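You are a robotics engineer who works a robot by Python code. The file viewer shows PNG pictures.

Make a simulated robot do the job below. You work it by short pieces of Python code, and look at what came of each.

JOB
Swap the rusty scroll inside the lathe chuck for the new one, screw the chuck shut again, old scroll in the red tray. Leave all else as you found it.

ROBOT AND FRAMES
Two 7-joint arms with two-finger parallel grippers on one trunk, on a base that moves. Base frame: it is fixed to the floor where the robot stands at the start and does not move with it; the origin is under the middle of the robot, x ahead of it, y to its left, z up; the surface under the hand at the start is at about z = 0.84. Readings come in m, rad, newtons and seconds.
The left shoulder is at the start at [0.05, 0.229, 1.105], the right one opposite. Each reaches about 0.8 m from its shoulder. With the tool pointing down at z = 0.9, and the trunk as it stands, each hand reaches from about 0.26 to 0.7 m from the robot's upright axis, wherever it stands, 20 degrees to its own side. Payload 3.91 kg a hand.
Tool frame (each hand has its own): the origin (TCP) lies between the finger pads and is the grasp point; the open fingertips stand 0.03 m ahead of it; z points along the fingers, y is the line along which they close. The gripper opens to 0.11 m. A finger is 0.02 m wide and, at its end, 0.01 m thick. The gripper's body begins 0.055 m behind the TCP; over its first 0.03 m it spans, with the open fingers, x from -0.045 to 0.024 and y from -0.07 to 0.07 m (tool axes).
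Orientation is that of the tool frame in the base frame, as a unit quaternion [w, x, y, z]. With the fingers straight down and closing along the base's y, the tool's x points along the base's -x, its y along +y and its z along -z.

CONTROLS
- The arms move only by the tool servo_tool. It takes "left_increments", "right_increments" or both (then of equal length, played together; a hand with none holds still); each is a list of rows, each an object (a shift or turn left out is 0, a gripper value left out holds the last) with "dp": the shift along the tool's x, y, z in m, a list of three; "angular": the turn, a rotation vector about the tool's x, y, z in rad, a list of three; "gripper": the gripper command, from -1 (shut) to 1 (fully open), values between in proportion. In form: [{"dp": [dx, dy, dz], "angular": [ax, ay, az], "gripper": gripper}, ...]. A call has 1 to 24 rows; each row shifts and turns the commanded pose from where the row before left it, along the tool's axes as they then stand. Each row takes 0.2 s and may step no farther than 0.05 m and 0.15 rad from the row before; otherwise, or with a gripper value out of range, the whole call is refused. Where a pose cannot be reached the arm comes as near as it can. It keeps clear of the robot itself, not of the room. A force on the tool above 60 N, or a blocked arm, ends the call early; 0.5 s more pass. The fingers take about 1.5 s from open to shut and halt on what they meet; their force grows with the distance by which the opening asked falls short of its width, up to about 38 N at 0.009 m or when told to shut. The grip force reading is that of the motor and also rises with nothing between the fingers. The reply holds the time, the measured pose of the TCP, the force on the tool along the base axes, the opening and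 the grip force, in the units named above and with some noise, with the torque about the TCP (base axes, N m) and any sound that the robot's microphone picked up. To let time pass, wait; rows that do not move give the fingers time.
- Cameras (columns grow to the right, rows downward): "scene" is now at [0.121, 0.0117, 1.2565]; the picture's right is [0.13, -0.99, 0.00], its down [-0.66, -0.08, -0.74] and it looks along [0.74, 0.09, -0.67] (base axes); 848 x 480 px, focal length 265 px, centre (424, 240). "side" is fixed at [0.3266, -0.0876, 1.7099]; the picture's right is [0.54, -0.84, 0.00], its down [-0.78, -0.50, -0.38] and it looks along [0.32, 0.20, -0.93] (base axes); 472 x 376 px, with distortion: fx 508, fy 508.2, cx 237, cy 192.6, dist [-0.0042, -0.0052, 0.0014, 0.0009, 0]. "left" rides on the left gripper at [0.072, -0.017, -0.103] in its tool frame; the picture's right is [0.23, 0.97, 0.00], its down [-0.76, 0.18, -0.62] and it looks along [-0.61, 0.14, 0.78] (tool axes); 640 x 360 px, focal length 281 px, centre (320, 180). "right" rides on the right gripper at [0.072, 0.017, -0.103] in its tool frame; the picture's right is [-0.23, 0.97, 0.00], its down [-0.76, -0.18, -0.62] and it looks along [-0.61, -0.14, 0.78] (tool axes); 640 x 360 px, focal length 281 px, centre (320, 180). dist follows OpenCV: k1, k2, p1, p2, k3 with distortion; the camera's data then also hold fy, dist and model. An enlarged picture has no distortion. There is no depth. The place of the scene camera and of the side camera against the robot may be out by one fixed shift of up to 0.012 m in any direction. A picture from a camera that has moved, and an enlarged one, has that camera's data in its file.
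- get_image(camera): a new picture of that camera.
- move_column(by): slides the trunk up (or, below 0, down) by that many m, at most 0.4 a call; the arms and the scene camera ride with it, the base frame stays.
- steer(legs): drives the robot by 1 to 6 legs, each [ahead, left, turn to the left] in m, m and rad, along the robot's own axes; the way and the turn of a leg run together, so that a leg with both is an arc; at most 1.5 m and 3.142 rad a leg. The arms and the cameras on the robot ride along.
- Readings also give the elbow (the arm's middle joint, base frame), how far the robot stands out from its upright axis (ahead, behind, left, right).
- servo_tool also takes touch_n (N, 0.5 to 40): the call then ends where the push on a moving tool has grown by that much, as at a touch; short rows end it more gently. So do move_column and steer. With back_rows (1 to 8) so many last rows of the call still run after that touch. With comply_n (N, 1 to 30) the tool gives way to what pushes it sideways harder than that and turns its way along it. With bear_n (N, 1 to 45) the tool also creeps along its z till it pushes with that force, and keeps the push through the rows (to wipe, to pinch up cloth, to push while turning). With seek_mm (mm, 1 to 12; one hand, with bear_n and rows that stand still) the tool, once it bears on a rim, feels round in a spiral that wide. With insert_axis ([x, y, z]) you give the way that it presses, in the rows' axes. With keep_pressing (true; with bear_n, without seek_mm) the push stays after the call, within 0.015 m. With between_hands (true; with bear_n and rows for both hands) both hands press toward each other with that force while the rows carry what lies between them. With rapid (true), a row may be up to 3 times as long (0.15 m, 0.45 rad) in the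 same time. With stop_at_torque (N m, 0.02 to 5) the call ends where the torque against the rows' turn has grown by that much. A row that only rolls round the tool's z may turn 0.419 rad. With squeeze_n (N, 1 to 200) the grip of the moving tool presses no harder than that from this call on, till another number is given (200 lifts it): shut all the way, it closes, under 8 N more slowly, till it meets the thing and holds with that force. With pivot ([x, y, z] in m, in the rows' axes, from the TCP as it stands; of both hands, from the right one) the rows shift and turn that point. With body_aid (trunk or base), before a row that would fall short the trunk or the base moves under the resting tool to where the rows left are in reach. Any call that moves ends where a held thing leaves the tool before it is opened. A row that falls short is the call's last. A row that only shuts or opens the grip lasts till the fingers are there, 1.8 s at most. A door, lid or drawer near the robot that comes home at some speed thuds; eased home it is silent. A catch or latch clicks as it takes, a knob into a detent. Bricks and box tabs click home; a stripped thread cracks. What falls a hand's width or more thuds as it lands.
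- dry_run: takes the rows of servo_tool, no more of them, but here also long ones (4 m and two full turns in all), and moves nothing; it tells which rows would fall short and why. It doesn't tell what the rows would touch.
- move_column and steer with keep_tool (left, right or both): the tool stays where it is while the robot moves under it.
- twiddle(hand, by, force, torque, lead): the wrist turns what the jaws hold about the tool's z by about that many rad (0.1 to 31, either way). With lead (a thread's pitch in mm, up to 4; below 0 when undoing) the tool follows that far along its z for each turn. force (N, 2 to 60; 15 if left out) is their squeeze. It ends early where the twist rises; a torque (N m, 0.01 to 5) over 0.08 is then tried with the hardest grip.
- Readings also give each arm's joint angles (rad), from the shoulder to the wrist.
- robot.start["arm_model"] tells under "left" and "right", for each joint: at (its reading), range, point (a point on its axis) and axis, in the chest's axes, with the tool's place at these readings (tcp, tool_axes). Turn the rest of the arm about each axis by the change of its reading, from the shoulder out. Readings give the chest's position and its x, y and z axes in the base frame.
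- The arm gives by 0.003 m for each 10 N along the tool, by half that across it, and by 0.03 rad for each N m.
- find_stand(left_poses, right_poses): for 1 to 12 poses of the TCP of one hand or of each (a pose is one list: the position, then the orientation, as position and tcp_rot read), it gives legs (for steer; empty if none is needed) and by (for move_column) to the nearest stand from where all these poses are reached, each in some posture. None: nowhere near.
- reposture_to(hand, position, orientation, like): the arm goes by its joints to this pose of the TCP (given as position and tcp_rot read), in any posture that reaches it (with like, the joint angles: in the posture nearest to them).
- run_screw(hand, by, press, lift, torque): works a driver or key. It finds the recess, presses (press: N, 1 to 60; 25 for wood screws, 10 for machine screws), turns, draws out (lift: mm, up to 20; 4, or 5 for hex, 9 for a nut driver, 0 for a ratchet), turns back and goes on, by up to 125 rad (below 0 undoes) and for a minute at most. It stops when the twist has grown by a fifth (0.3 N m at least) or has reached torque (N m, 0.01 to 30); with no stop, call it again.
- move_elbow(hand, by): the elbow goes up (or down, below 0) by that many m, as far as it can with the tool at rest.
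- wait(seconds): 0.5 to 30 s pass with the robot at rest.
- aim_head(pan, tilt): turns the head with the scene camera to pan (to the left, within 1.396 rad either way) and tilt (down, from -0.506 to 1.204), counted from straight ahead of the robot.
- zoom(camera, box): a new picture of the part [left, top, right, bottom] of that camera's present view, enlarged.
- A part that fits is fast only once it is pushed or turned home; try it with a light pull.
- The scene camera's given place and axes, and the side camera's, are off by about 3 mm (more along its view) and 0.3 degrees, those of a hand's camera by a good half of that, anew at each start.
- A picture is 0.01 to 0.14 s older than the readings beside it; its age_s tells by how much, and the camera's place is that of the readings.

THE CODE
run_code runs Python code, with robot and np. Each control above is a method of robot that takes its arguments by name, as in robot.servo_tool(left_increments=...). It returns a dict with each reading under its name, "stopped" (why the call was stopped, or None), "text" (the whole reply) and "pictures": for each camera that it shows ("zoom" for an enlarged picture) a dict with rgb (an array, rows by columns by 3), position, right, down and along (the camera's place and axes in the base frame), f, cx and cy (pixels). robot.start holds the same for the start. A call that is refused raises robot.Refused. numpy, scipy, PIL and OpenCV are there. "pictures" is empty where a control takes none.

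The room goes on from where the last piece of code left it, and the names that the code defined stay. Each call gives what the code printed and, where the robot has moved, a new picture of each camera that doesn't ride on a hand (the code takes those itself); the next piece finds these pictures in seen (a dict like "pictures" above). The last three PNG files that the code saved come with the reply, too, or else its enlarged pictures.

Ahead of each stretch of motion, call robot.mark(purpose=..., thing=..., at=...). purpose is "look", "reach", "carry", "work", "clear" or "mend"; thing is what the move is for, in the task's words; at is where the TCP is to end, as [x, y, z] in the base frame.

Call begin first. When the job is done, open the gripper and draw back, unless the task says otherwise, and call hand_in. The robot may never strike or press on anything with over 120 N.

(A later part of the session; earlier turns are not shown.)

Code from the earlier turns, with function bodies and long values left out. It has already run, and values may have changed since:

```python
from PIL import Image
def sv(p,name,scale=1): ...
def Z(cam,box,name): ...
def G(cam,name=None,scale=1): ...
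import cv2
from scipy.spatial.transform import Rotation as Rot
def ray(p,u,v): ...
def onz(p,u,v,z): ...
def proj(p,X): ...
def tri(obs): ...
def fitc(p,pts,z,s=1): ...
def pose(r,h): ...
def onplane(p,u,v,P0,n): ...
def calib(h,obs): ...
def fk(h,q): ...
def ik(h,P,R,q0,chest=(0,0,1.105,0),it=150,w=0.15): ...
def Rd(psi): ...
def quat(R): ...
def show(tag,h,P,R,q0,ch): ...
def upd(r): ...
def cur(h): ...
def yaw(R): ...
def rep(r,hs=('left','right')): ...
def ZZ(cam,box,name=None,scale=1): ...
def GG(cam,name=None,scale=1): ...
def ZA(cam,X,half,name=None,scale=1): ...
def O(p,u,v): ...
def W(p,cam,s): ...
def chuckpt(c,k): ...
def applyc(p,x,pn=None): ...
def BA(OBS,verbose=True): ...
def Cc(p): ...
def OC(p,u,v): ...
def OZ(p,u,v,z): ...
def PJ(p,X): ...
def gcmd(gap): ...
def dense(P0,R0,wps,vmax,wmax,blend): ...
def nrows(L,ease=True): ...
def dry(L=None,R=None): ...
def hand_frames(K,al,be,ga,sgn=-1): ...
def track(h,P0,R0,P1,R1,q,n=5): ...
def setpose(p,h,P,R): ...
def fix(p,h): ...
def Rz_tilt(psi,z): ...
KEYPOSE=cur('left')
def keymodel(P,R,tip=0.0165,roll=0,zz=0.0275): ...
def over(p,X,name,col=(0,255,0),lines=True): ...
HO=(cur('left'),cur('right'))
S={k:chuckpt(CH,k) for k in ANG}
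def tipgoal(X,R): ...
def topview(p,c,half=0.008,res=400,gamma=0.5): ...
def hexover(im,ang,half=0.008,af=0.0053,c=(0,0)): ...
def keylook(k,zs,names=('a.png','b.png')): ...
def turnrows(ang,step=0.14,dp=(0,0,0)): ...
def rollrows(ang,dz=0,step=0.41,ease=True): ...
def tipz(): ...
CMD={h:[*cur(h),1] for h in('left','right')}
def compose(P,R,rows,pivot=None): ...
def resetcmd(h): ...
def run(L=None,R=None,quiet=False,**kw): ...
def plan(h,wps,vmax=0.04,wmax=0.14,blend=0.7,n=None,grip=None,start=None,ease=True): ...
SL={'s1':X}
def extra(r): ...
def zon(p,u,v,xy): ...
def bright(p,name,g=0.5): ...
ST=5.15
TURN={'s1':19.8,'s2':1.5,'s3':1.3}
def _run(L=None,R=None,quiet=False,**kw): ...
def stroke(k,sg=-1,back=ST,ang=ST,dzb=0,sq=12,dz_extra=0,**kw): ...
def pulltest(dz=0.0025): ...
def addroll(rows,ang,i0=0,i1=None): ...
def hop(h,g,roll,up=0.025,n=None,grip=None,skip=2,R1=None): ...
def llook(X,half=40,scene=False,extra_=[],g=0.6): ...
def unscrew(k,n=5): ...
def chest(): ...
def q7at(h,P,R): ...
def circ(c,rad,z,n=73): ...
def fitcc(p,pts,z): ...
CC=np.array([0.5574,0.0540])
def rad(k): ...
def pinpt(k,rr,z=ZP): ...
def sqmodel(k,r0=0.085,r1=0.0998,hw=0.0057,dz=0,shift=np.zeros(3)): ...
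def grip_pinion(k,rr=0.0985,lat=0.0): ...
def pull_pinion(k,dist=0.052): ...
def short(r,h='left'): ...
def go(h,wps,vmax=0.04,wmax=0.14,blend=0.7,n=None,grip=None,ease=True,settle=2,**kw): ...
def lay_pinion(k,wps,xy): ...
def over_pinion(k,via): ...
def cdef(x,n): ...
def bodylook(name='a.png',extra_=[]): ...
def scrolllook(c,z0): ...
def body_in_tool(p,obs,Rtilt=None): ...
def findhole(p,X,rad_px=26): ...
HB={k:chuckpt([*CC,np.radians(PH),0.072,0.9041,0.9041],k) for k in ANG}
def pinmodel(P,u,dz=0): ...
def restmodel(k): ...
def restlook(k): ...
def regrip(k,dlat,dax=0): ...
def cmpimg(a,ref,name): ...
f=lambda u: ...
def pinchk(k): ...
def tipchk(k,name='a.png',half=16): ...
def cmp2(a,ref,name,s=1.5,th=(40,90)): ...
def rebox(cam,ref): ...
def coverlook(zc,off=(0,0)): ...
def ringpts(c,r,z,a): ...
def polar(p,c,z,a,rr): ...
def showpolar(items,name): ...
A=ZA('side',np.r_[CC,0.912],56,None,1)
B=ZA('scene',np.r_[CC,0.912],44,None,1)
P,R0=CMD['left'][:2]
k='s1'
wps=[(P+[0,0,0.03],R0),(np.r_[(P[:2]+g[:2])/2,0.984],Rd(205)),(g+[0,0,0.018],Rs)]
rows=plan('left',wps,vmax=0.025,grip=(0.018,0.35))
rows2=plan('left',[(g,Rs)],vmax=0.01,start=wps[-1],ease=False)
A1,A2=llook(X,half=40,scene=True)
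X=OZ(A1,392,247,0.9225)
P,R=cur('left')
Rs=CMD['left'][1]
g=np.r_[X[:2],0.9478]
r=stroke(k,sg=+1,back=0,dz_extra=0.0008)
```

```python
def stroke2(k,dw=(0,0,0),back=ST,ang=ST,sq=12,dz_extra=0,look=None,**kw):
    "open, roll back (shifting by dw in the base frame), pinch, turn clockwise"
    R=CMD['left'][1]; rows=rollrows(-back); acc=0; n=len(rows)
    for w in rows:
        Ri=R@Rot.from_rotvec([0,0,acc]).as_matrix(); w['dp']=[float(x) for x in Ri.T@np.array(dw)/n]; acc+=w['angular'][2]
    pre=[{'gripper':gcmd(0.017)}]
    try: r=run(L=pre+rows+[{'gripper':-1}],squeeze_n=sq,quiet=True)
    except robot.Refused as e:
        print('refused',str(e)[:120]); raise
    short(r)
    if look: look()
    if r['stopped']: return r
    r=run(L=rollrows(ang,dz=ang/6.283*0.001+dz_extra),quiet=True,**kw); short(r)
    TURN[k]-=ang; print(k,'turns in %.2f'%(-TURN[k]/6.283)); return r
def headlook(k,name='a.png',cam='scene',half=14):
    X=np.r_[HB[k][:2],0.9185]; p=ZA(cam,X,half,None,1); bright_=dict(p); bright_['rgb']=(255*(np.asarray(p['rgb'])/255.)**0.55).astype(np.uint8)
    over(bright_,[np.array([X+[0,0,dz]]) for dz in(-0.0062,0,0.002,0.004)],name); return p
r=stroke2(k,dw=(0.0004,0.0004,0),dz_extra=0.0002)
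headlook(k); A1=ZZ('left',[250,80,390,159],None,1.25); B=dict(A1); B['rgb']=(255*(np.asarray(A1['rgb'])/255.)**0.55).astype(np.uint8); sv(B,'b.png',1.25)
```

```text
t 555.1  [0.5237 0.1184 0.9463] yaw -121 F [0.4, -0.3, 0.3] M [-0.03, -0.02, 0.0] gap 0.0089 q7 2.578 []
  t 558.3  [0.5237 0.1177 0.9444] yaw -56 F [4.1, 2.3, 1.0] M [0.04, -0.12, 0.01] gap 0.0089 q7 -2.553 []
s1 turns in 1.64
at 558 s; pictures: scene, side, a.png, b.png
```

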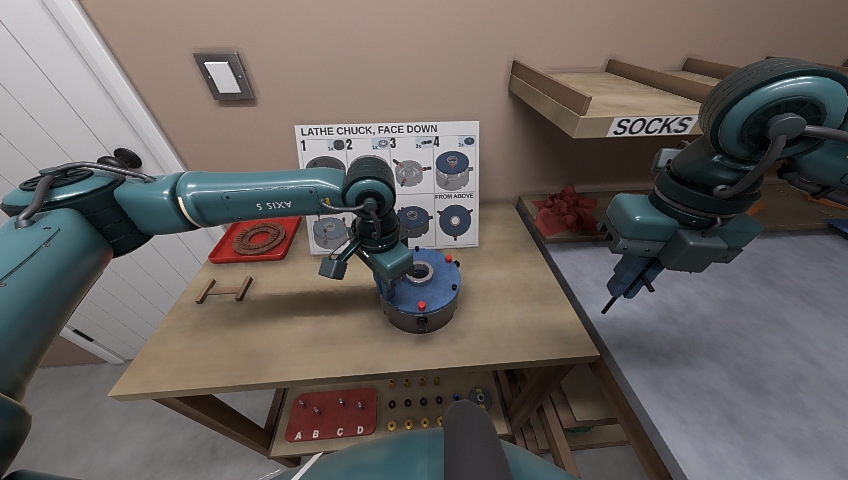

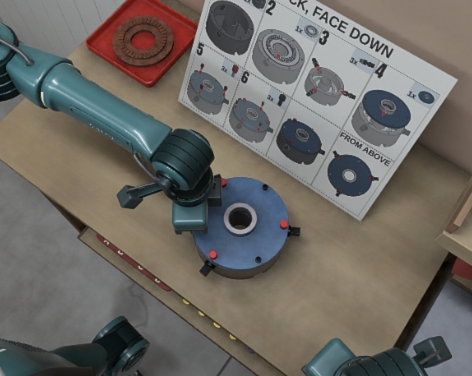

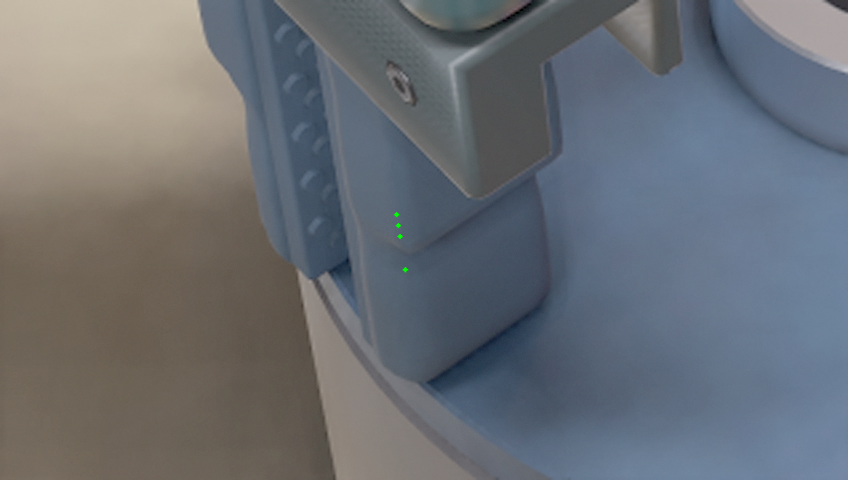

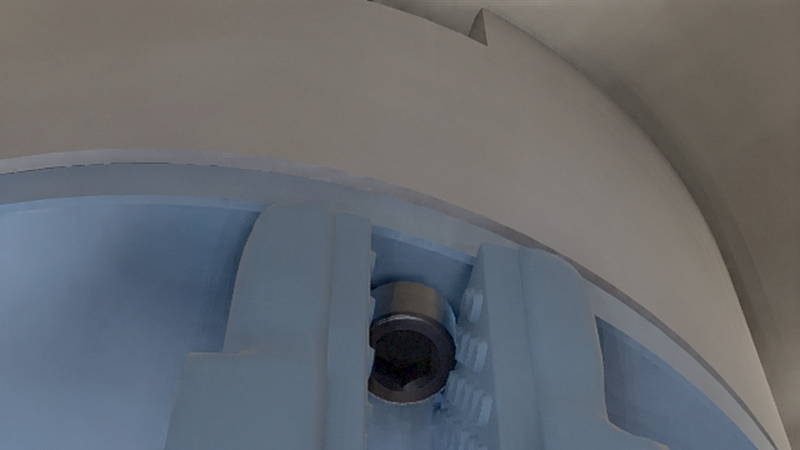

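```python
r=pulltest(0.0013); print(r['left_mean force'])
```

```text
t 559.1  [0.5237 0.1177 0.9444] yaw -56 F [3.9, 1.3, -0.7] M [0.08, -0.14, 0.0] gap 0.0089 q7 -2.553 ['left_mean force: [4.3, 2.15, 0.28]']
[4.3, 2.15, 0.28]
at 559 s; pictures: scene, side
```

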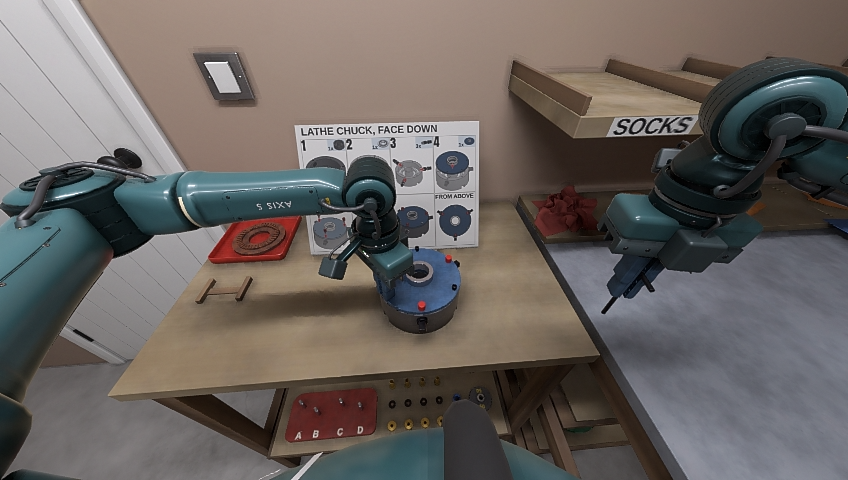

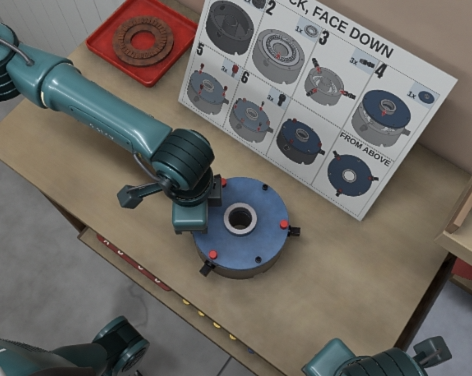

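```python
r=pulltest(0.0015); print(r['left_mean force'])
A1=ZZ('left',[250,80,390,159],None,1.25); B=dict(A1); B['rgb']=(255*(np.asarray(A1['rgb'])/255.)**0.55).astype(np.uint8); sv(B,'b.png',1.25)
```

```text
t 560.0  [0.5237 0.1177 0.9444] yaw -56 F [4.9, 1.8, -4.1] M [0.02, -0.1, 0.03] gap 0.0089 q7 -2.553 ['left_mean force: [5.15, 1.23, -2.53]']
[5.15, 1.23, -2.53]
at 560 s; pictures: scene, side, b.png
```

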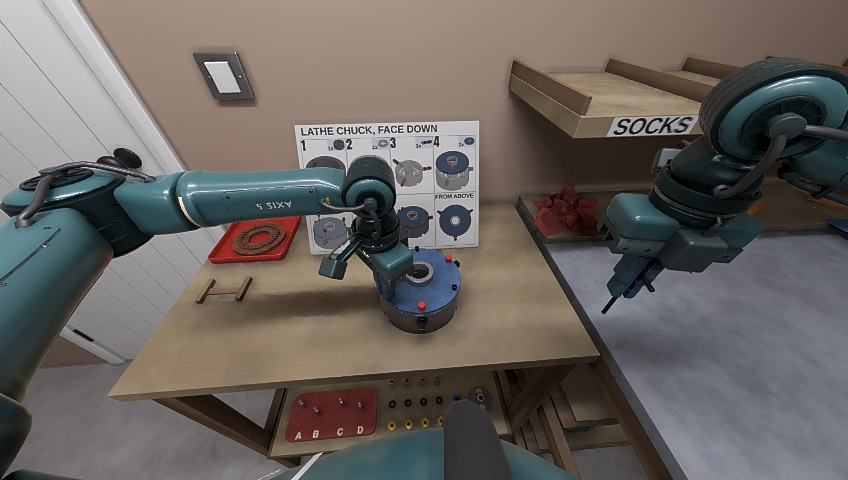

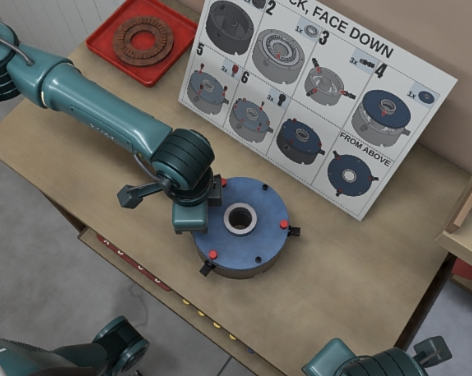

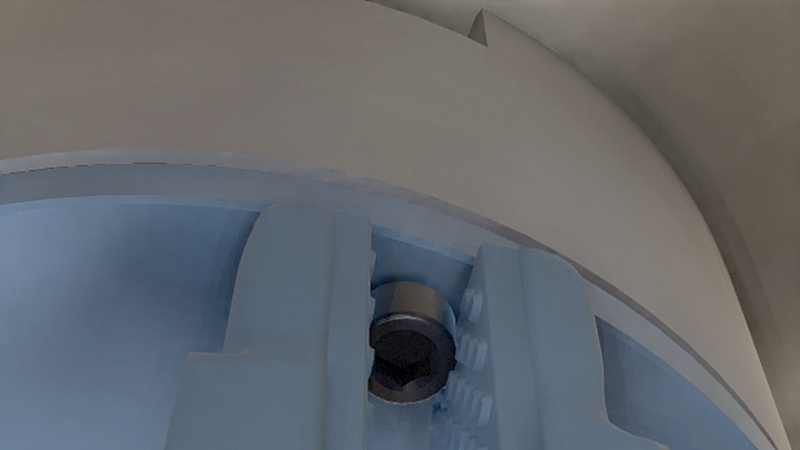

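```python
print(CMD['left'][0])
for i in range(4):
    dw=np.array([0.0006,0.0002,-0.0008]) if i==0 else np.array([0,0,max(0,0.9448-CMD['left'][0][2])])
    r=stroke2(k,dw=dw,**({'stop_at_torque':0.07} if i>=1 else {}))
    if r['stopped']: print(r['stopped'],r['text'][:600]); break
A1=ZZ('left',[250,80,390,159],None,1.25); B=dict(A1); B['rgb']=(255*(np.asarray(A1['rgb'])/255.)**0.55).astype(np.uint8); sv(B,'b.png',1.25)
headlook(k);
```

```text
[0.5236 0.1185 0.9479]
  t 565.0  [0.5238 0.1162 0.9468] yaw -121 F [0.2, -3.1, 0.9] M [-0.04, 0.01, -0.03] gap 0.009 q7 2.581 []
  t 568.2  [0.5252 0.1186 0.9465] yaw -56 F [0.9, -0.7, 4.5] M [-0.02, -0.06, 0.03] gap 0.0087 q7 -2.557 []
s1 turns in 2.46
  t 573.0  [0.5238 0.1175 0.9439] yaw -121 F [2.1, -2.4, 0.2] M [-0.08, -0.05, -0.06] gap 0.0091 q7 2.576 []
  t 576.2  [0.5244 0.1172 0.9429] yaw -56 F [2.7, 2.3, 0.7] M [0.04, -0.05, 0.04] gap 0.009 q7 -2.553 []
s1 turns in 3.28
  t 580.8  [0.5234 0.118  0.9432] yaw -121 F [0.0, 0.3, 2.4] M [0.03, 0.03, -0.01] gap 0.009 q7 2.571 []
  t 583.6 stopped in row 8 (left hand): the torque [0.5234 0.1178 0.9432] yaw 97 F [1.3, 0.9, -0.3] M [0.01, -0.06, 0.03] gap 0.0086 q7 0.11 []
s1 turns in 4.10
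stopped in row 8 (left hand): the torque grew by the amount asked; the commanded pose is now the measured one t: 583.6
left_position: [0.5234, 0.1178, 0.9432]
left_tcp_rot: [0.0, 0.749, -0.662, 0.002]
left_wrist_force: [1.3, 0.9, -0.3]
left_moment: [0.01, -0.06, 0.03]
left_finger_gap: 0.0086
left_grasp_force: 23.3
left_joint angles: [1.375, 0.642, -1.44, 1.955, -1.716, 1.639, 0.11]
left_elbow: [0.4973, 0.4193, 1.1175]
right_position: [0.3995, -0.1899, 1.0584]
right_tcp_rot: [-0.001, 0.991, -0.134, 0.001]
right_wrist_force: [-0.4, 0.5, 0.1]
right_moment: [0.01, 0.01, 0.01]
right_finger_gap: 0.0044
right_grasp_force: 38.2
right_joint angles: [1.614, 0.99, -1.316, 2.154, -1.388, 1.796, 1.197]
right_elbow
at 584 s; pictures: scene, side, b.png, a.png
```

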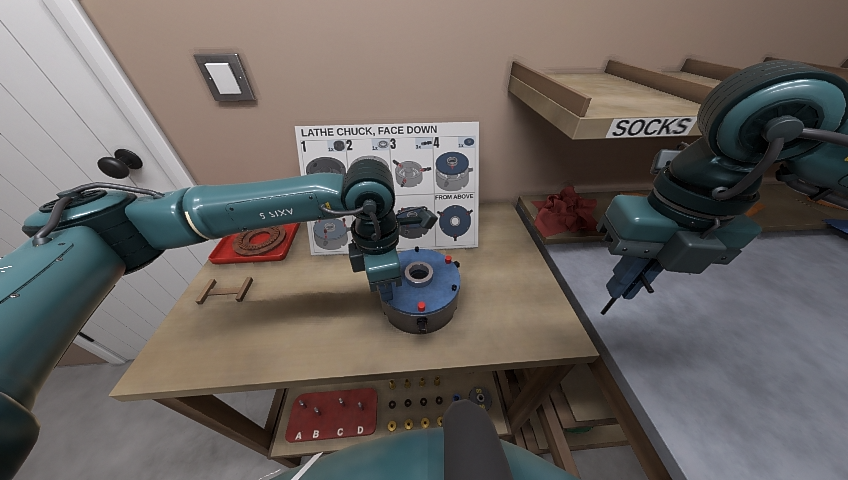

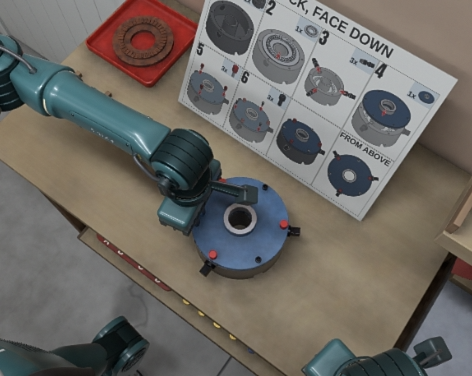

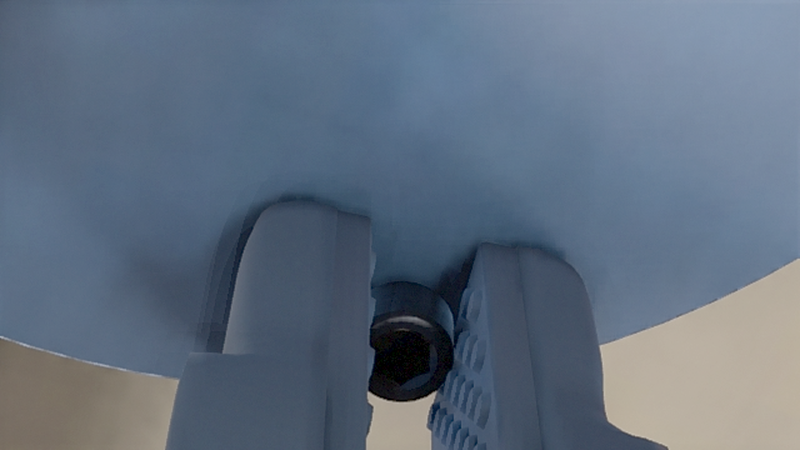

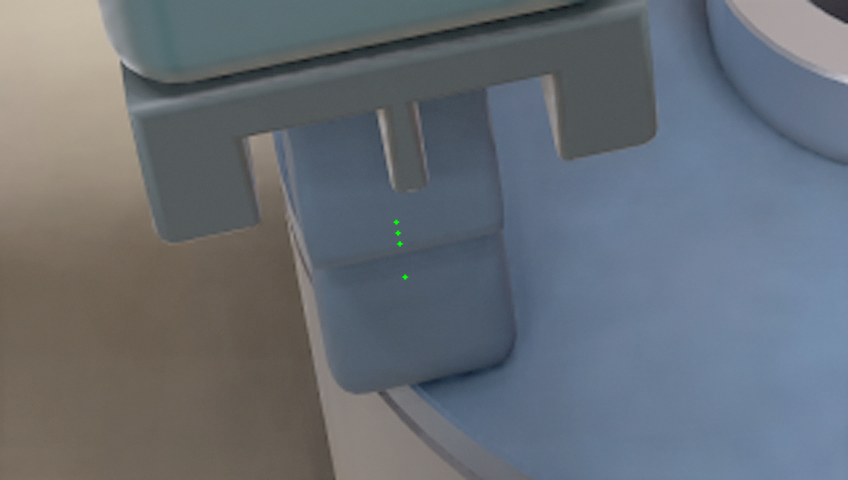

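```python
def nextscrew(k,psi,zh=0.960):
    P=CMD['left'][0]
    robot.mark(purpose='reach',thing='screw',at=[float(SL[k][0]),float(SL[k][1]),0.948])
    r=run(L=[{'gripper':gcmd(0.018)}],quiet=True)
    resetcmd('left'); P,R=CMD['left'][:2]
    q7=r['left_joint angles'][6]; d=np.radians((psi-yaw(R))%360)
    if d>5.9 and q7>2: d-=2*np.pi
    print('roll',-d,'q7',q7)
    g=np.r_[SL[k][:2],zh]
    n=max(9,int(np.ceil(d/0.41+0.9))+2)
    rows=plan('left',[(np.r_[P[:2],0.978],R),(np.r_[g[:2],0.978],R),(g,R)],vmax=0.02,n=n)
    rows=addroll(rows,-d,1)
    r=run(L=rows+[{}]*2,rapid=True)
    return llook(np.r_[SL[k][:2],0.9225],half=40)[0]
k='s2'; A1=nextscrew(k,239)
headlook('s1','b.png',half=10); headlook('s3','c.png',half=10);
```

```text
roll -2.477383679615145 q7 0.11
t 586.8 stopped None
  left [ 0.5175 -0.0044  0.9605] yaw -120.5 z [ 0.0027 -0.0007 -1.    ] F [0.2, 1.0, -0.4] M [0.0, -0.01, 0.01] gap 0.0178 gf 0.0 q [ 1.36  0.23 -1.36  1.63 -1.77  1.74  2.66]
  >> ['left_mean force: [0.48, -0.57, 0.14]', 'right_mean force: [0.33, -0.33, -0.3]']
   track err mm [0.6 0.9 0.5] mrad [2. 0. 9.] n 1
pred [[394.0, 232.0]]  in tool [-0.0011 -0.0002  0.038 ]
at 587 s; pictures: scene, side, a.png, b.png, c.png
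```

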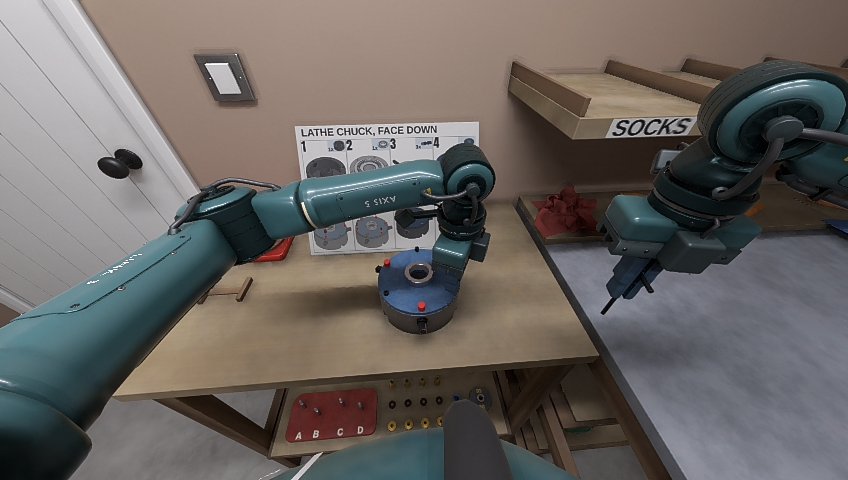

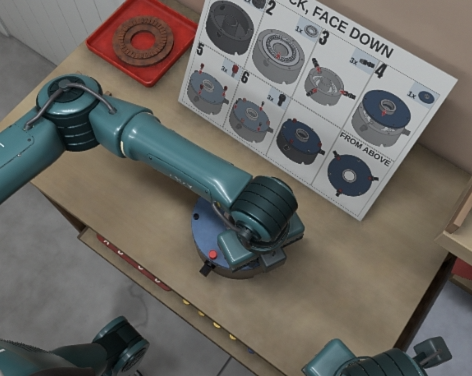

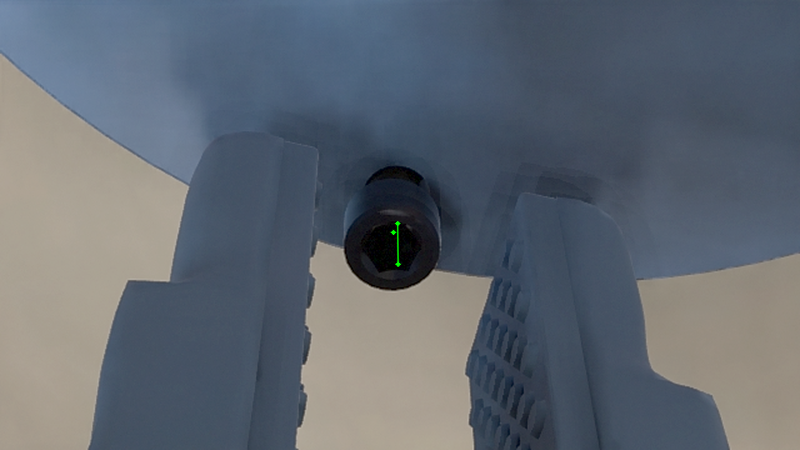

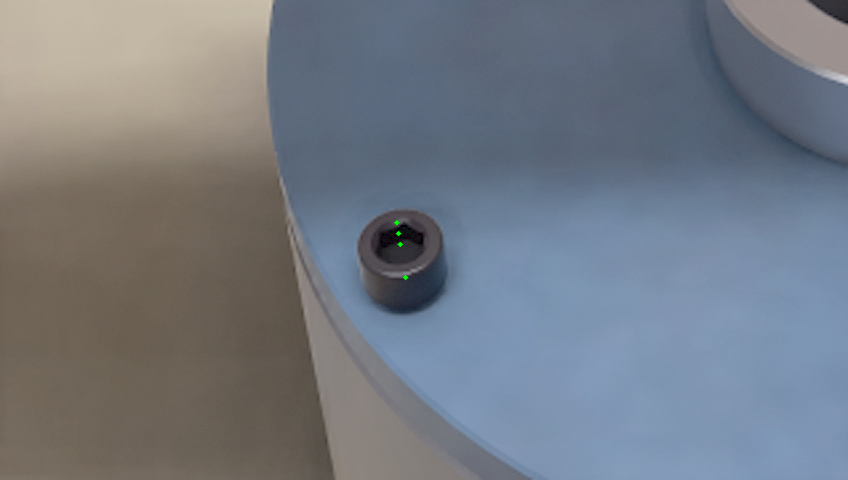

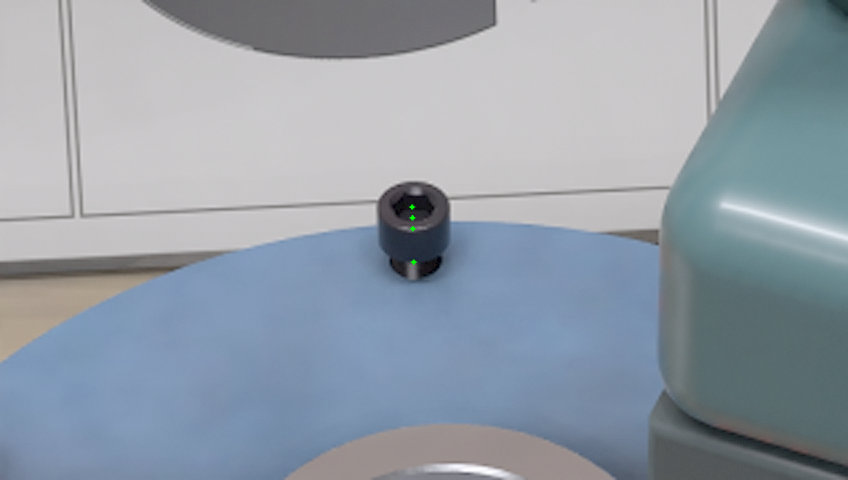

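```python
def runin(k,A1,uv,psi,nmax=6):
    X=OZ(A1,*uv,0.9225); P,R=cur('left'); print(X,R.T@(X-P))
    X=X+R[:,0]*0.0015+R[:,1]*0.0002
    g=np.r_[X[:2],0.9482]
    r=go('left',[(g+[0,0,0.005],Rd(psi)),(g,Rd(psi))],vmax=0.005,quiet=True,settle=1); short(r)
    robot.mark(purpose='work',thing='screw',at=[float(g[0]),float(g[1]),0.944])
    TURN[k]=0
    r=stroke(k,sg=+1,back=0,dz_extra=0.0006); F=np.array(r['left_wrist_force'])
    for i in range(1,nmax):
        dw=np.r_[np.clip(F[:2]*0.00008,-0.0005,0.0005),0]; z=cur('left')[0][2]
        if z<0.9452: dw[2]=min(0.0008,0.9452-z)
        r=stroke2(k,dw=dw,**({'stop_at_torque':0.07} if i>=3 else {})); F=np.array(r['left_wrist_force'])
        if r['stopped']: break
    A1=ZZ('left',[250,80,390,159],None,1.25); B=dict(A1); B['rgb']=(255*(np.asarray(A1['rgb'])/255.)**0.55).astype(np.uint8); sv(B,'b.png',1.25)
    return r
r=runin('s2',A1,(392,249),238)
```

```text
[ 0.5162 -0.007   0.9225] [-0.0029  0.0001  0.038 ]
  t 587.9  [ 0.5184 -0.0067  0.9481] yaw -122 F [-0.4, 0.1, -0.3] M [-0.01, -0.02, -0.01] gap 0.0178 q7 2.628 []
  t 589.0  [ 0.5162 -0.006   0.9475] yaw -122 F [-1.9, 0.5, -0.1] M [0.0, 0.01, -0.01] gap 0.009 q7 2.627 ['left_mean force: [-0.92, 0.88, 0.01]']
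  t 592.2  [ 0.5169 -0.0051  0.948 ] yaw -57 F [-5.0, -0.6, 1.9] M [0.05, 0.11, -0.02] gap 0.0087 q7 -2.505 []
s2 turns out -0.82
  t 597.1  [ 0.5167 -0.0052  0.9477] yaw -122 F [-2.8, 1.1, 0.4] M [0.0, 0.02, 0.04] gap 0.0087 q7 2.625 []
  t 600.3  [ 0.5175 -0.0056  0.9464] yaw -57 F [-2.3, -1.3, 2.1] M [-0.03, 0.11, 0.0] gap 0.0086 q7 -2.508 []
s2 turns in 1.64
  t 604.9  [ 0.5172 -0.0055  0.9456] yaw -122 F [-2.3, 0.0, -0.6] M [0.0, -0.01, 0.01] gap 0.0088 q7 2.628 []
  t 608.1  [ 0.5158 -0.0046  0.9444] yaw -57 F [-3.8, 0.1, 0.6] M [0.03, 0.16, 0.01] gap 0.0087 q7 -2.506 []
s2 turns in 2.46
  t 613.0  [ 0.5172 -0.0065  0.946 ] yaw -122 F [-3.1, 2.1, 0.2] M [0.03, 0.11, -0.05] gap 0.0089 q7 2.627 []
  t 616.2  [ 0.517  -0.0053  0.9448] yaw -57 F [-3.3, 0.7, 3.0] M [0.05, 0.11, 0.02] gap 0.009 q7 -2.505 []
s2 turns in 3.28
  t 620.7  [ 0.5185 -0.0045  0.9446] yaw -122 F [-2.4, 4.6, 0.3] M [0.08, 0.08, -0.02] gap 0.0091 q7 2.627 []
  t 624.6 stopped in row 14 (left hand): the torqu [ 0.5174 -0.0058  0.9442] yaw -57 F [-0.8, -0.2, 0.0] M [0.04, 0.05, 0.02] gap 0.009 q7 -2.503 []
s2 turns in 4.10
at 625 s; pictures: scene, side, b.png
```

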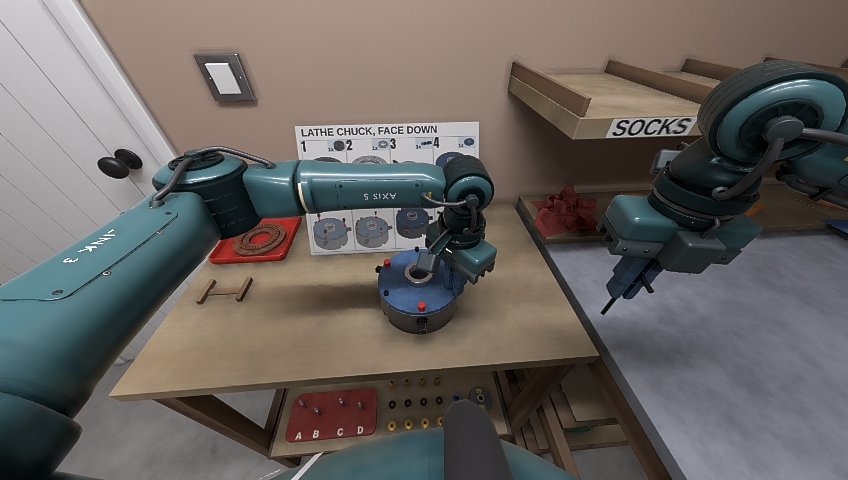

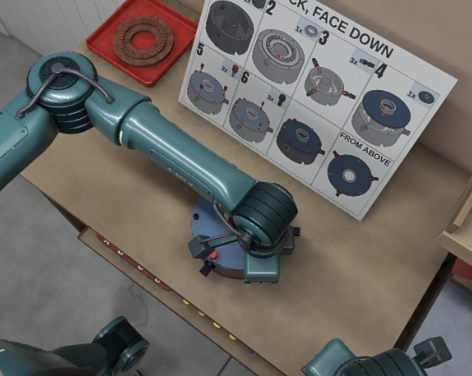

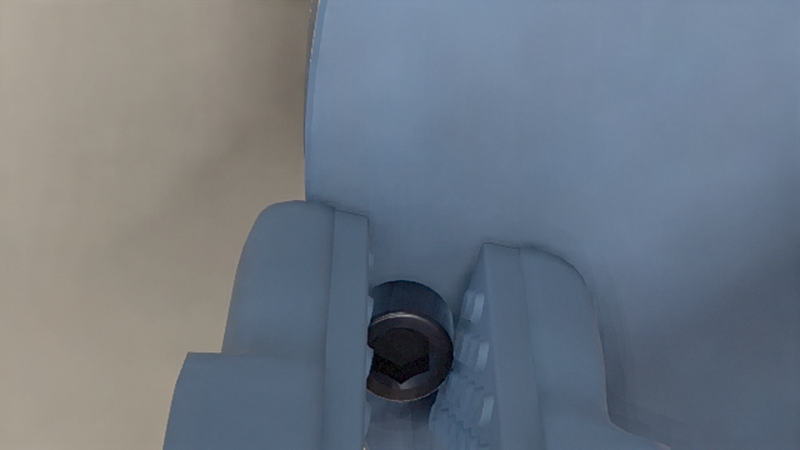

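```python
k='s3'; A1=nextscrew(k,257)
headlook('s2','b.png',half=10); headlook('s2','c.png',cam='side',half=12);
```

```text
roll -5.484353541132006 q7 -2.506
t 629.1 stopped None
  left [0.6283 0.051  0.9598] yaw -102.5 z [-0.005  -0.0066 -1.    ] F [0.7, 0.4, -0.4] M [0.02, 0.01, -0.01] gap 0.018 gf 0.0 q [ 1.5   0.36 -1.51  1.37 -1.64  1.59  2.62]
  >> ['left_mean force: [-0.09, -0.09, 0.12]', 'right_mean force: [0.42, -0.01, -0.41]']
   track err mm [ 0.1  1.  -0.2] mrad [-5. -0.  9.] n 1
pred [[393.0, 228.0]]  in tool [-0.0007  0.0003  0.0373]
at 629 s; pictures: scene, side, a.png, b.png, c.png
```

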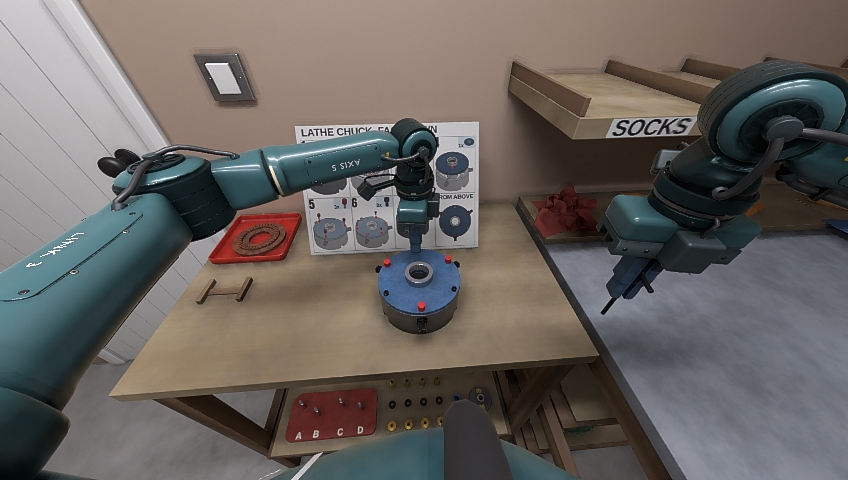

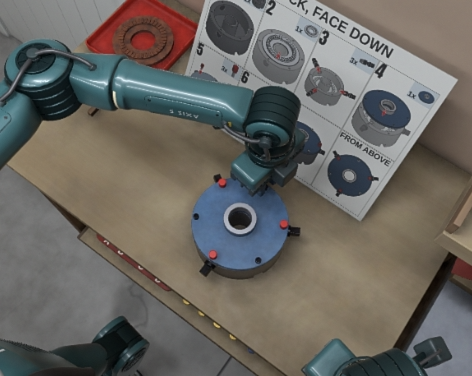

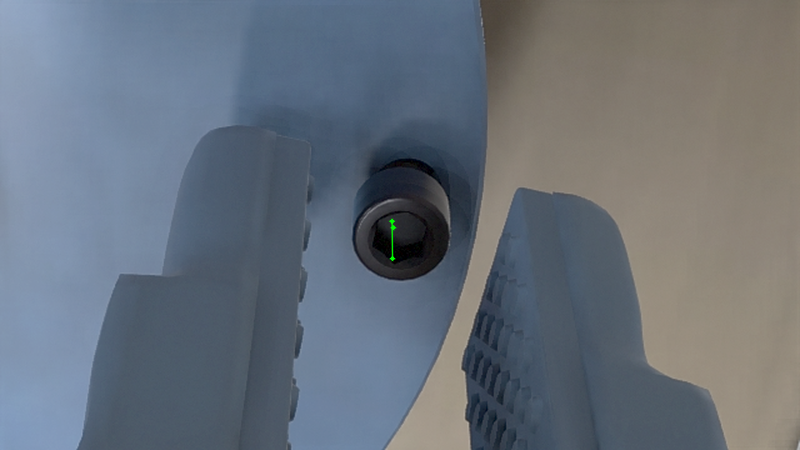

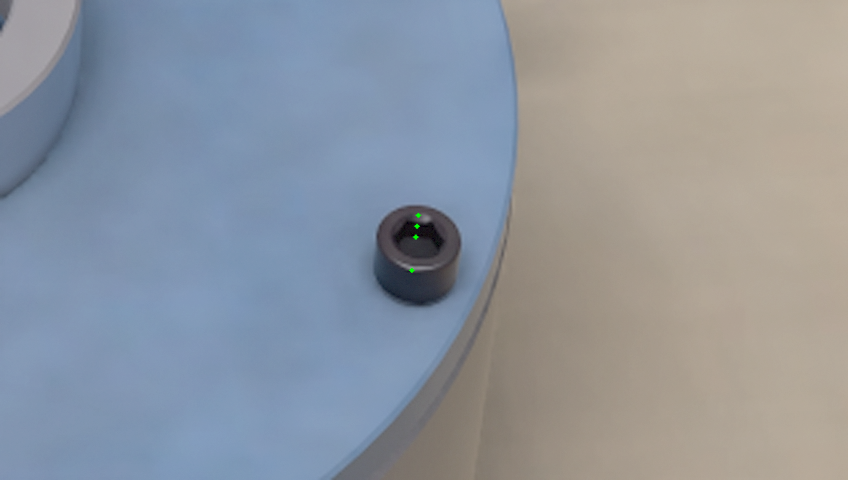

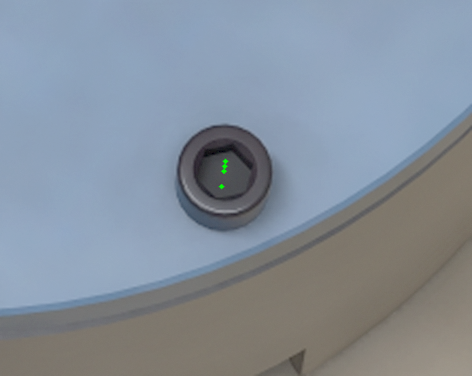

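```python
r=runin('s3',A1,(401,239),257)
```

```text
[0.629  0.0488 0.9225] [-0.0017  0.0013  0.0373]
  t 630.2  [0.6273 0.0515 0.9481] yaw -103 F [0.6, -0.4, 0.2] M [0.01, 0.01, 0.02] gap 0.018 q7 2.602 []
  t 631.2  [0.629  0.0501 0.948 ] yaw -103 F [2.0, -0.6, -0.4] M [-0.02, -0.02, 0.02] gap 0.0087 q7 2.604 ['left_mean force: [0.81, -0.3, -0.26]']
  t 634.4  [0.6273 0.0495 0.9476] yaw -38 F [-3.0, 0.9, 2.5] M [0.01, 0.05, 0.02] gap 0.0087 q7 -2.545 []
s3 turns out -0.82
  t 638.9  [0.6279 0.0512 0.9467] yaw -103 F [-1.0, -0.4, 0.0] M [0.01, 0.01, 0.02] gap 0.0089 q7 2.604 []
  t 642.1  [0.6289 0.051  0.9462] yaw -38 F [-3.7, -0.9, 1.4] M [-0.06, 0.09, -0.03] gap 0.0089 q7 -2.546 []
s3 turns in 1.64
  t 646.7  [0.6286 0.0503 0.9445] yaw -103 F [-0.7, -0.1, -0.1] M [0.02, -0.01, -0.01] gap 0.009 q7 2.602 []
  t 649.9  [0.6275 0.0502 0.9435] yaw -38 F [0.9, -0.9, 2.5] M [-0.1, -0.03, 0.05] gap 0.0087 q7 -2.538 []
s3 turns in 2.46
  t 654.4  [0.6279 0.0509 0.945 ] yaw -103 F [1.4, 0.2, 0.4] M [0.01, -0.07, 0.01] gap 0.0091 q7 2.611 []
  t 657.7  [0.6276 0.0499 0.9438] yaw -39 F [-2.6, 1.3, 2.5] M [0.01, 0.05, 0.01] gap 0.009 q7 -2.552 []
s3 turns in 3.28
  t 662.2  [0.6285 0.0504 0.9446] yaw -103 F [1.5, 0.3, 0.6] M [0.0, -0.01, -0.01] gap 0.0091 q7 2.609 []
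  t 665.4  [0.6276 0.0511 0.9438] yaw -38 F [-1.8, -0.5, 0.3] M [0.04, 0.09, -0.05] gap 0.0091 q7 -2.545 []
s3 turns in 4.10
  t 670.0  [0.6287 0.0513 0.9463] yaw -103 F [-0.3, -0.8, 0.5] M [0.0, -0.03, -0.02] gap 0.009 q7 2.609 []
  t 673.2  [0.6281 0.0497 0.9452] yaw -38 F [-1.9, -0.2, 2.8] M [0.02, 0.05, -0.01] gap 0.009 q7 -2.545 []
s3 turns in 4.92
at 673 s; pictures: scene, side, b.png
```

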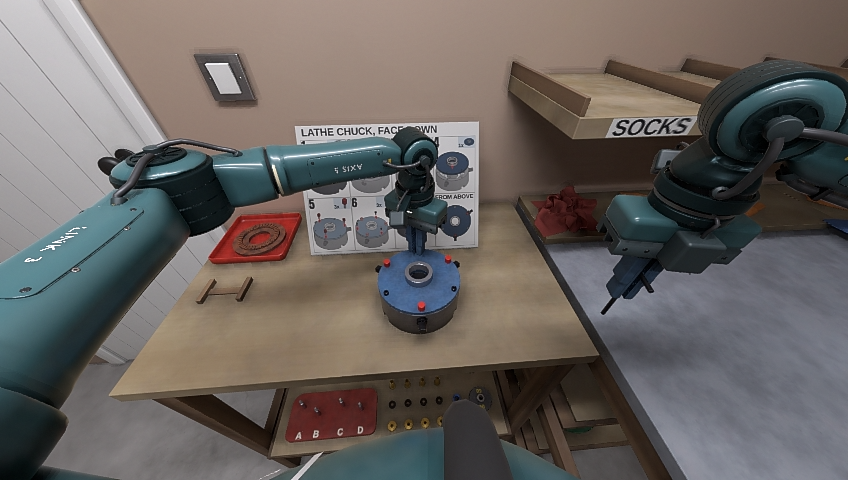

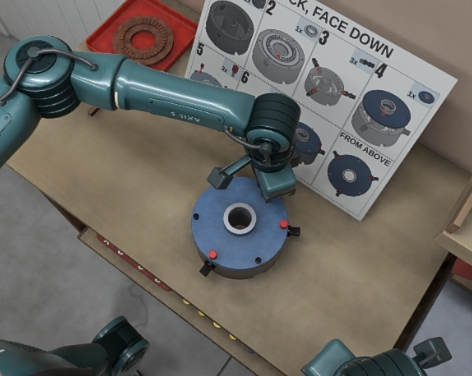

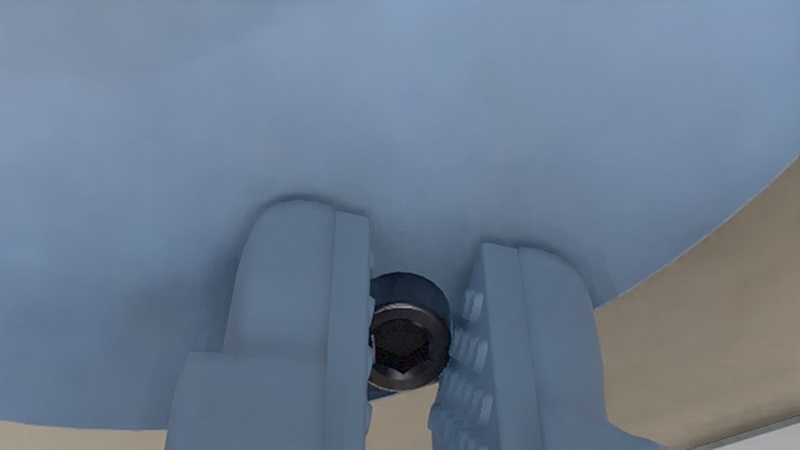

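```python
headlook('s3','a.png',half=10); headlook('s3','c.png',cam='side',half=12)
print(HO); print(KEYPOSE); print(CMD['right'], cur('right'))
```

```text
((array([0.5149, 0.1964, 1.0617]), array([[ 0.4527,  0.8668, -0.2088],
       [ 0.6383, -0.4786, -0.603 ],
       [-0.6226,  0.1397, -0.77  ]])), (array([0.4815, 0.1417, 1.0774]), array([[-0.8676,  0.2056,  0.4529],
       [ 0.4768,  0.603 ,  0.6396],
       [-0.1416,  0.7708, -0.6211]])))
(array([0.5396, 0.426 , 0.8697]), array([[ 0.803 , -0.5959,  0.0019],
       [-0.5959, -0.803 ,  0.0057],
       [-0.0019, -0.0057, -1.    ]]))
[array([ 0.3982, -0.1907,  1.0587]), array([[ 0.9641, -0.2656,  0.0022],
       [-0.2656, -0.9641,  0.0017],
       [ 0.0017, -0.0022, -1.    ]]), 1] (array([ 0.3992, -0.1898,  1.0584]), array([[ 0.9641, -0.2656,  0.0022],
       [-0.2656, -0.9641,  0.0017],
       [ 0.0017, -0.0022, -1.    ]]))
at 673 s; pictures: a.png, c.png
```

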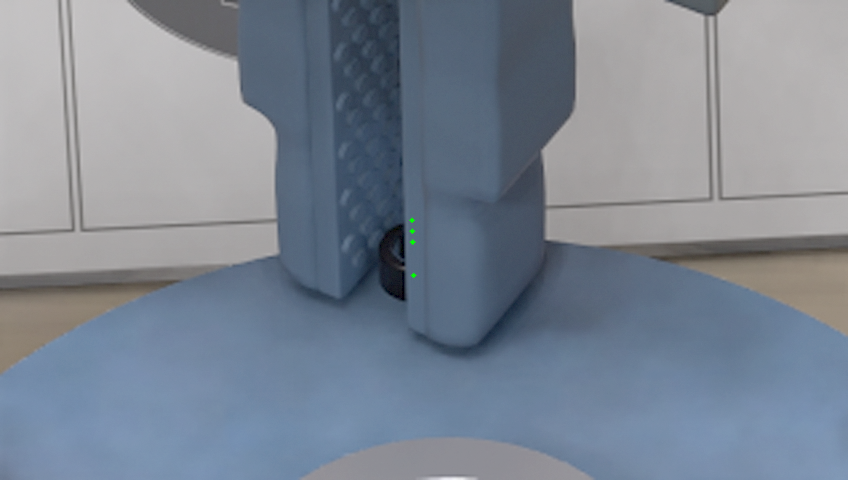

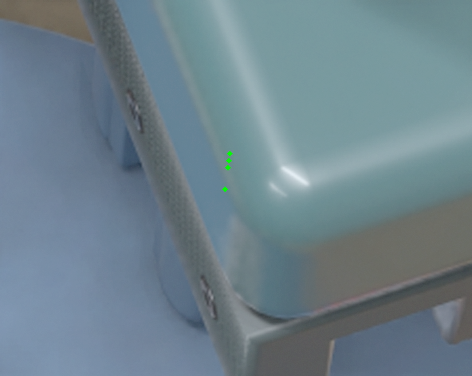

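```python
def hexview(k,cams=('side','scene'),ang=None):
    ims=[]
    for cam in cams:
        c=np.r_[HB[k][:2],0.9184]
        p=ZA(cam,c,12 if cam=='side' else 10,None,1) if cam not in('left','right') else ZA(cam,c,30,None,1)
        im=topview(p,c).copy()
        if ang is not None:
            for j in range(6):
                a=np.radians(ang+60*j); cv2.circle(im,(int(200-np.sin(a)*0.0036/0.008*200),int(200-np.cos(a)*0.0036/0.008*200)),2,(0,255,0),-1)
        cv2.drawMarker(im,(200,200),(255,0,0),0,8); ims.append(im)
    return np.hstack(ims)
Image.fromarray(np.vstack([hexview('s2'),hexview('s1')])).save('a.png')
A=ZZ('left',[250,80,390,159],None,1); P,R=cur('left'); c=OZ(A,408/1.25,346/1.25,0.9184); print(c)
Image.fromarray(topview(A,c)).save('b.png')
print(q7at('left',*HO[0]), q7at('right',*HO[1]))
for k in('s1','s2','s3'): print(k,q7at('right',np.r_[HB[k][:2],0.995],Rd(165)))
```

```text
[0.6286 0.0499 0.9184]
[ 1.7098  1.2426 -1.5788  2.0602 -0.9472  1.1967  2.0205] [ 1.5667  0.3176 -1.4561  2.0997 -2.07    0.9335 -1.0223]
s1 [ 1.6781 -0.098  -1.6248  1.3704 -1.4533  1.5291  1.4639]
s2 [ 1.5922  0.278  -1.5289  1.65   -1.5466  1.6167  1.3738]
s3 [ 1.5798 -0.1293 -1.4997  0.9051 -1.6071  1.6313  1.0344]
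at 673 s; pictures: a.png, b.png
```

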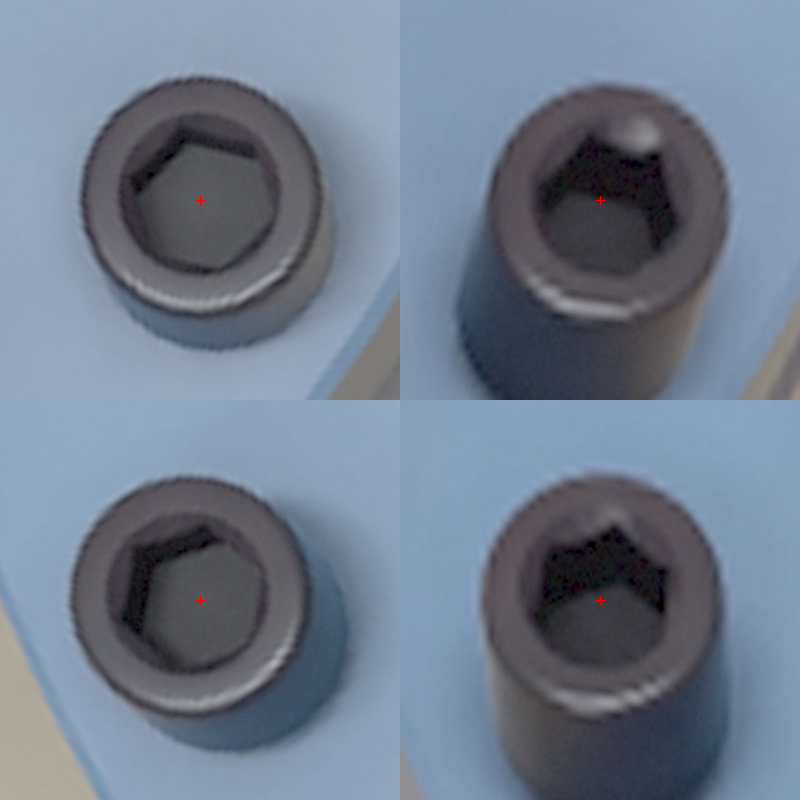

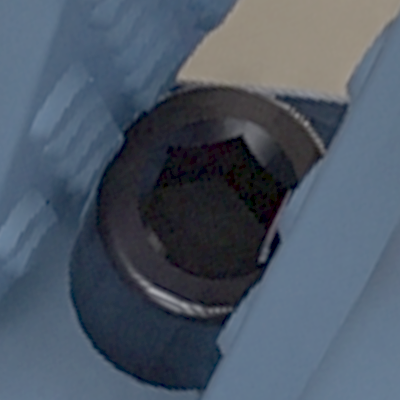

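```python
robot.mark(purpose='clear',thing='screw',at=[0.54,0.36,1.09])
r=run(L=[{'gripper':gcmd(0.02)}],quiet=True)
resetcmd('left'); resetcmd('right'); P,R=CMD['left'][:2]
d=np.radians((235-yaw(R))%360); n=17
Lr=plan('left',[(np.r_[P[:2],1.0],R),(np.array([0.60,0.16,1.04]),R),(np.array([0.54,0.36,1.09]),R)],vmax=0.03,n=n)
Lr=addroll(Lr,-d,2)
k='s2'; Rk=Rd(137.3); X=np.r_[HB[k][:2],0.9184+0.007]; g=tipgoal(X,Rk)
robot.mark(purpose='carry',thing='hex key',at=[float(x) for x in g])
Rr=[{}]*4+plan('right',[(g+[-0.02,-0.03,0.04],Rk),(g+[0,0,0.02],Rk),(g,Rk)],vmax=0.03,n=13)
r=run(L=Lr+[{}]*2,R=Rr+[{}]*2,rapid=True)
A1,A2=keylook(k,0.9184)
Image.fromarray(hexview('s3')).save('c.png')
```

```text
t 678.1 stopped None
  left [0.5394 0.3587 1.0903] yaw -124.7 z [ 0.0035  0.0019 -1.    ] F [-0.5, 0.0, 0.3] M [-0.02, 0.0, -0.01] gap 0.0198 gf 0.0 q [ 1.9   1.36 -1.53  2.04 -1.35  1.85  1.94]
  right [ 0.5193 -0.0055  1.0026] yaw 137.4 z [-0.0007 -0.0019 -1.    ] F [0.0, 0.5, 0.1] M [0.03, 0.01, -0.01] gap 0.0044 gf 37.8 q [ 1.57  0.28 -1.47  1.64 -1.57  1.67  1.85]
  >> ['left_mean force: [-0.17, 0.35, -0.12]', 'right_mean force: [0.1, -0.22, -0.27]']
   track err mm [-0.6 -1.3  0.3] mrad [-2. -2.  5.] n 1
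   track err mm [ 0.2  1.8 -0.8] mrad [-2.  1.  2.] n 1
tip by reading [ 0.518  -0.0045  0.9246] pred [[637.0, 362.0], [656.0, 299.0]] [[624.0, 336.0], [630.0, 357.0]]
at 678 s; pictures: scene, side, a.png, b.png, c.png
```

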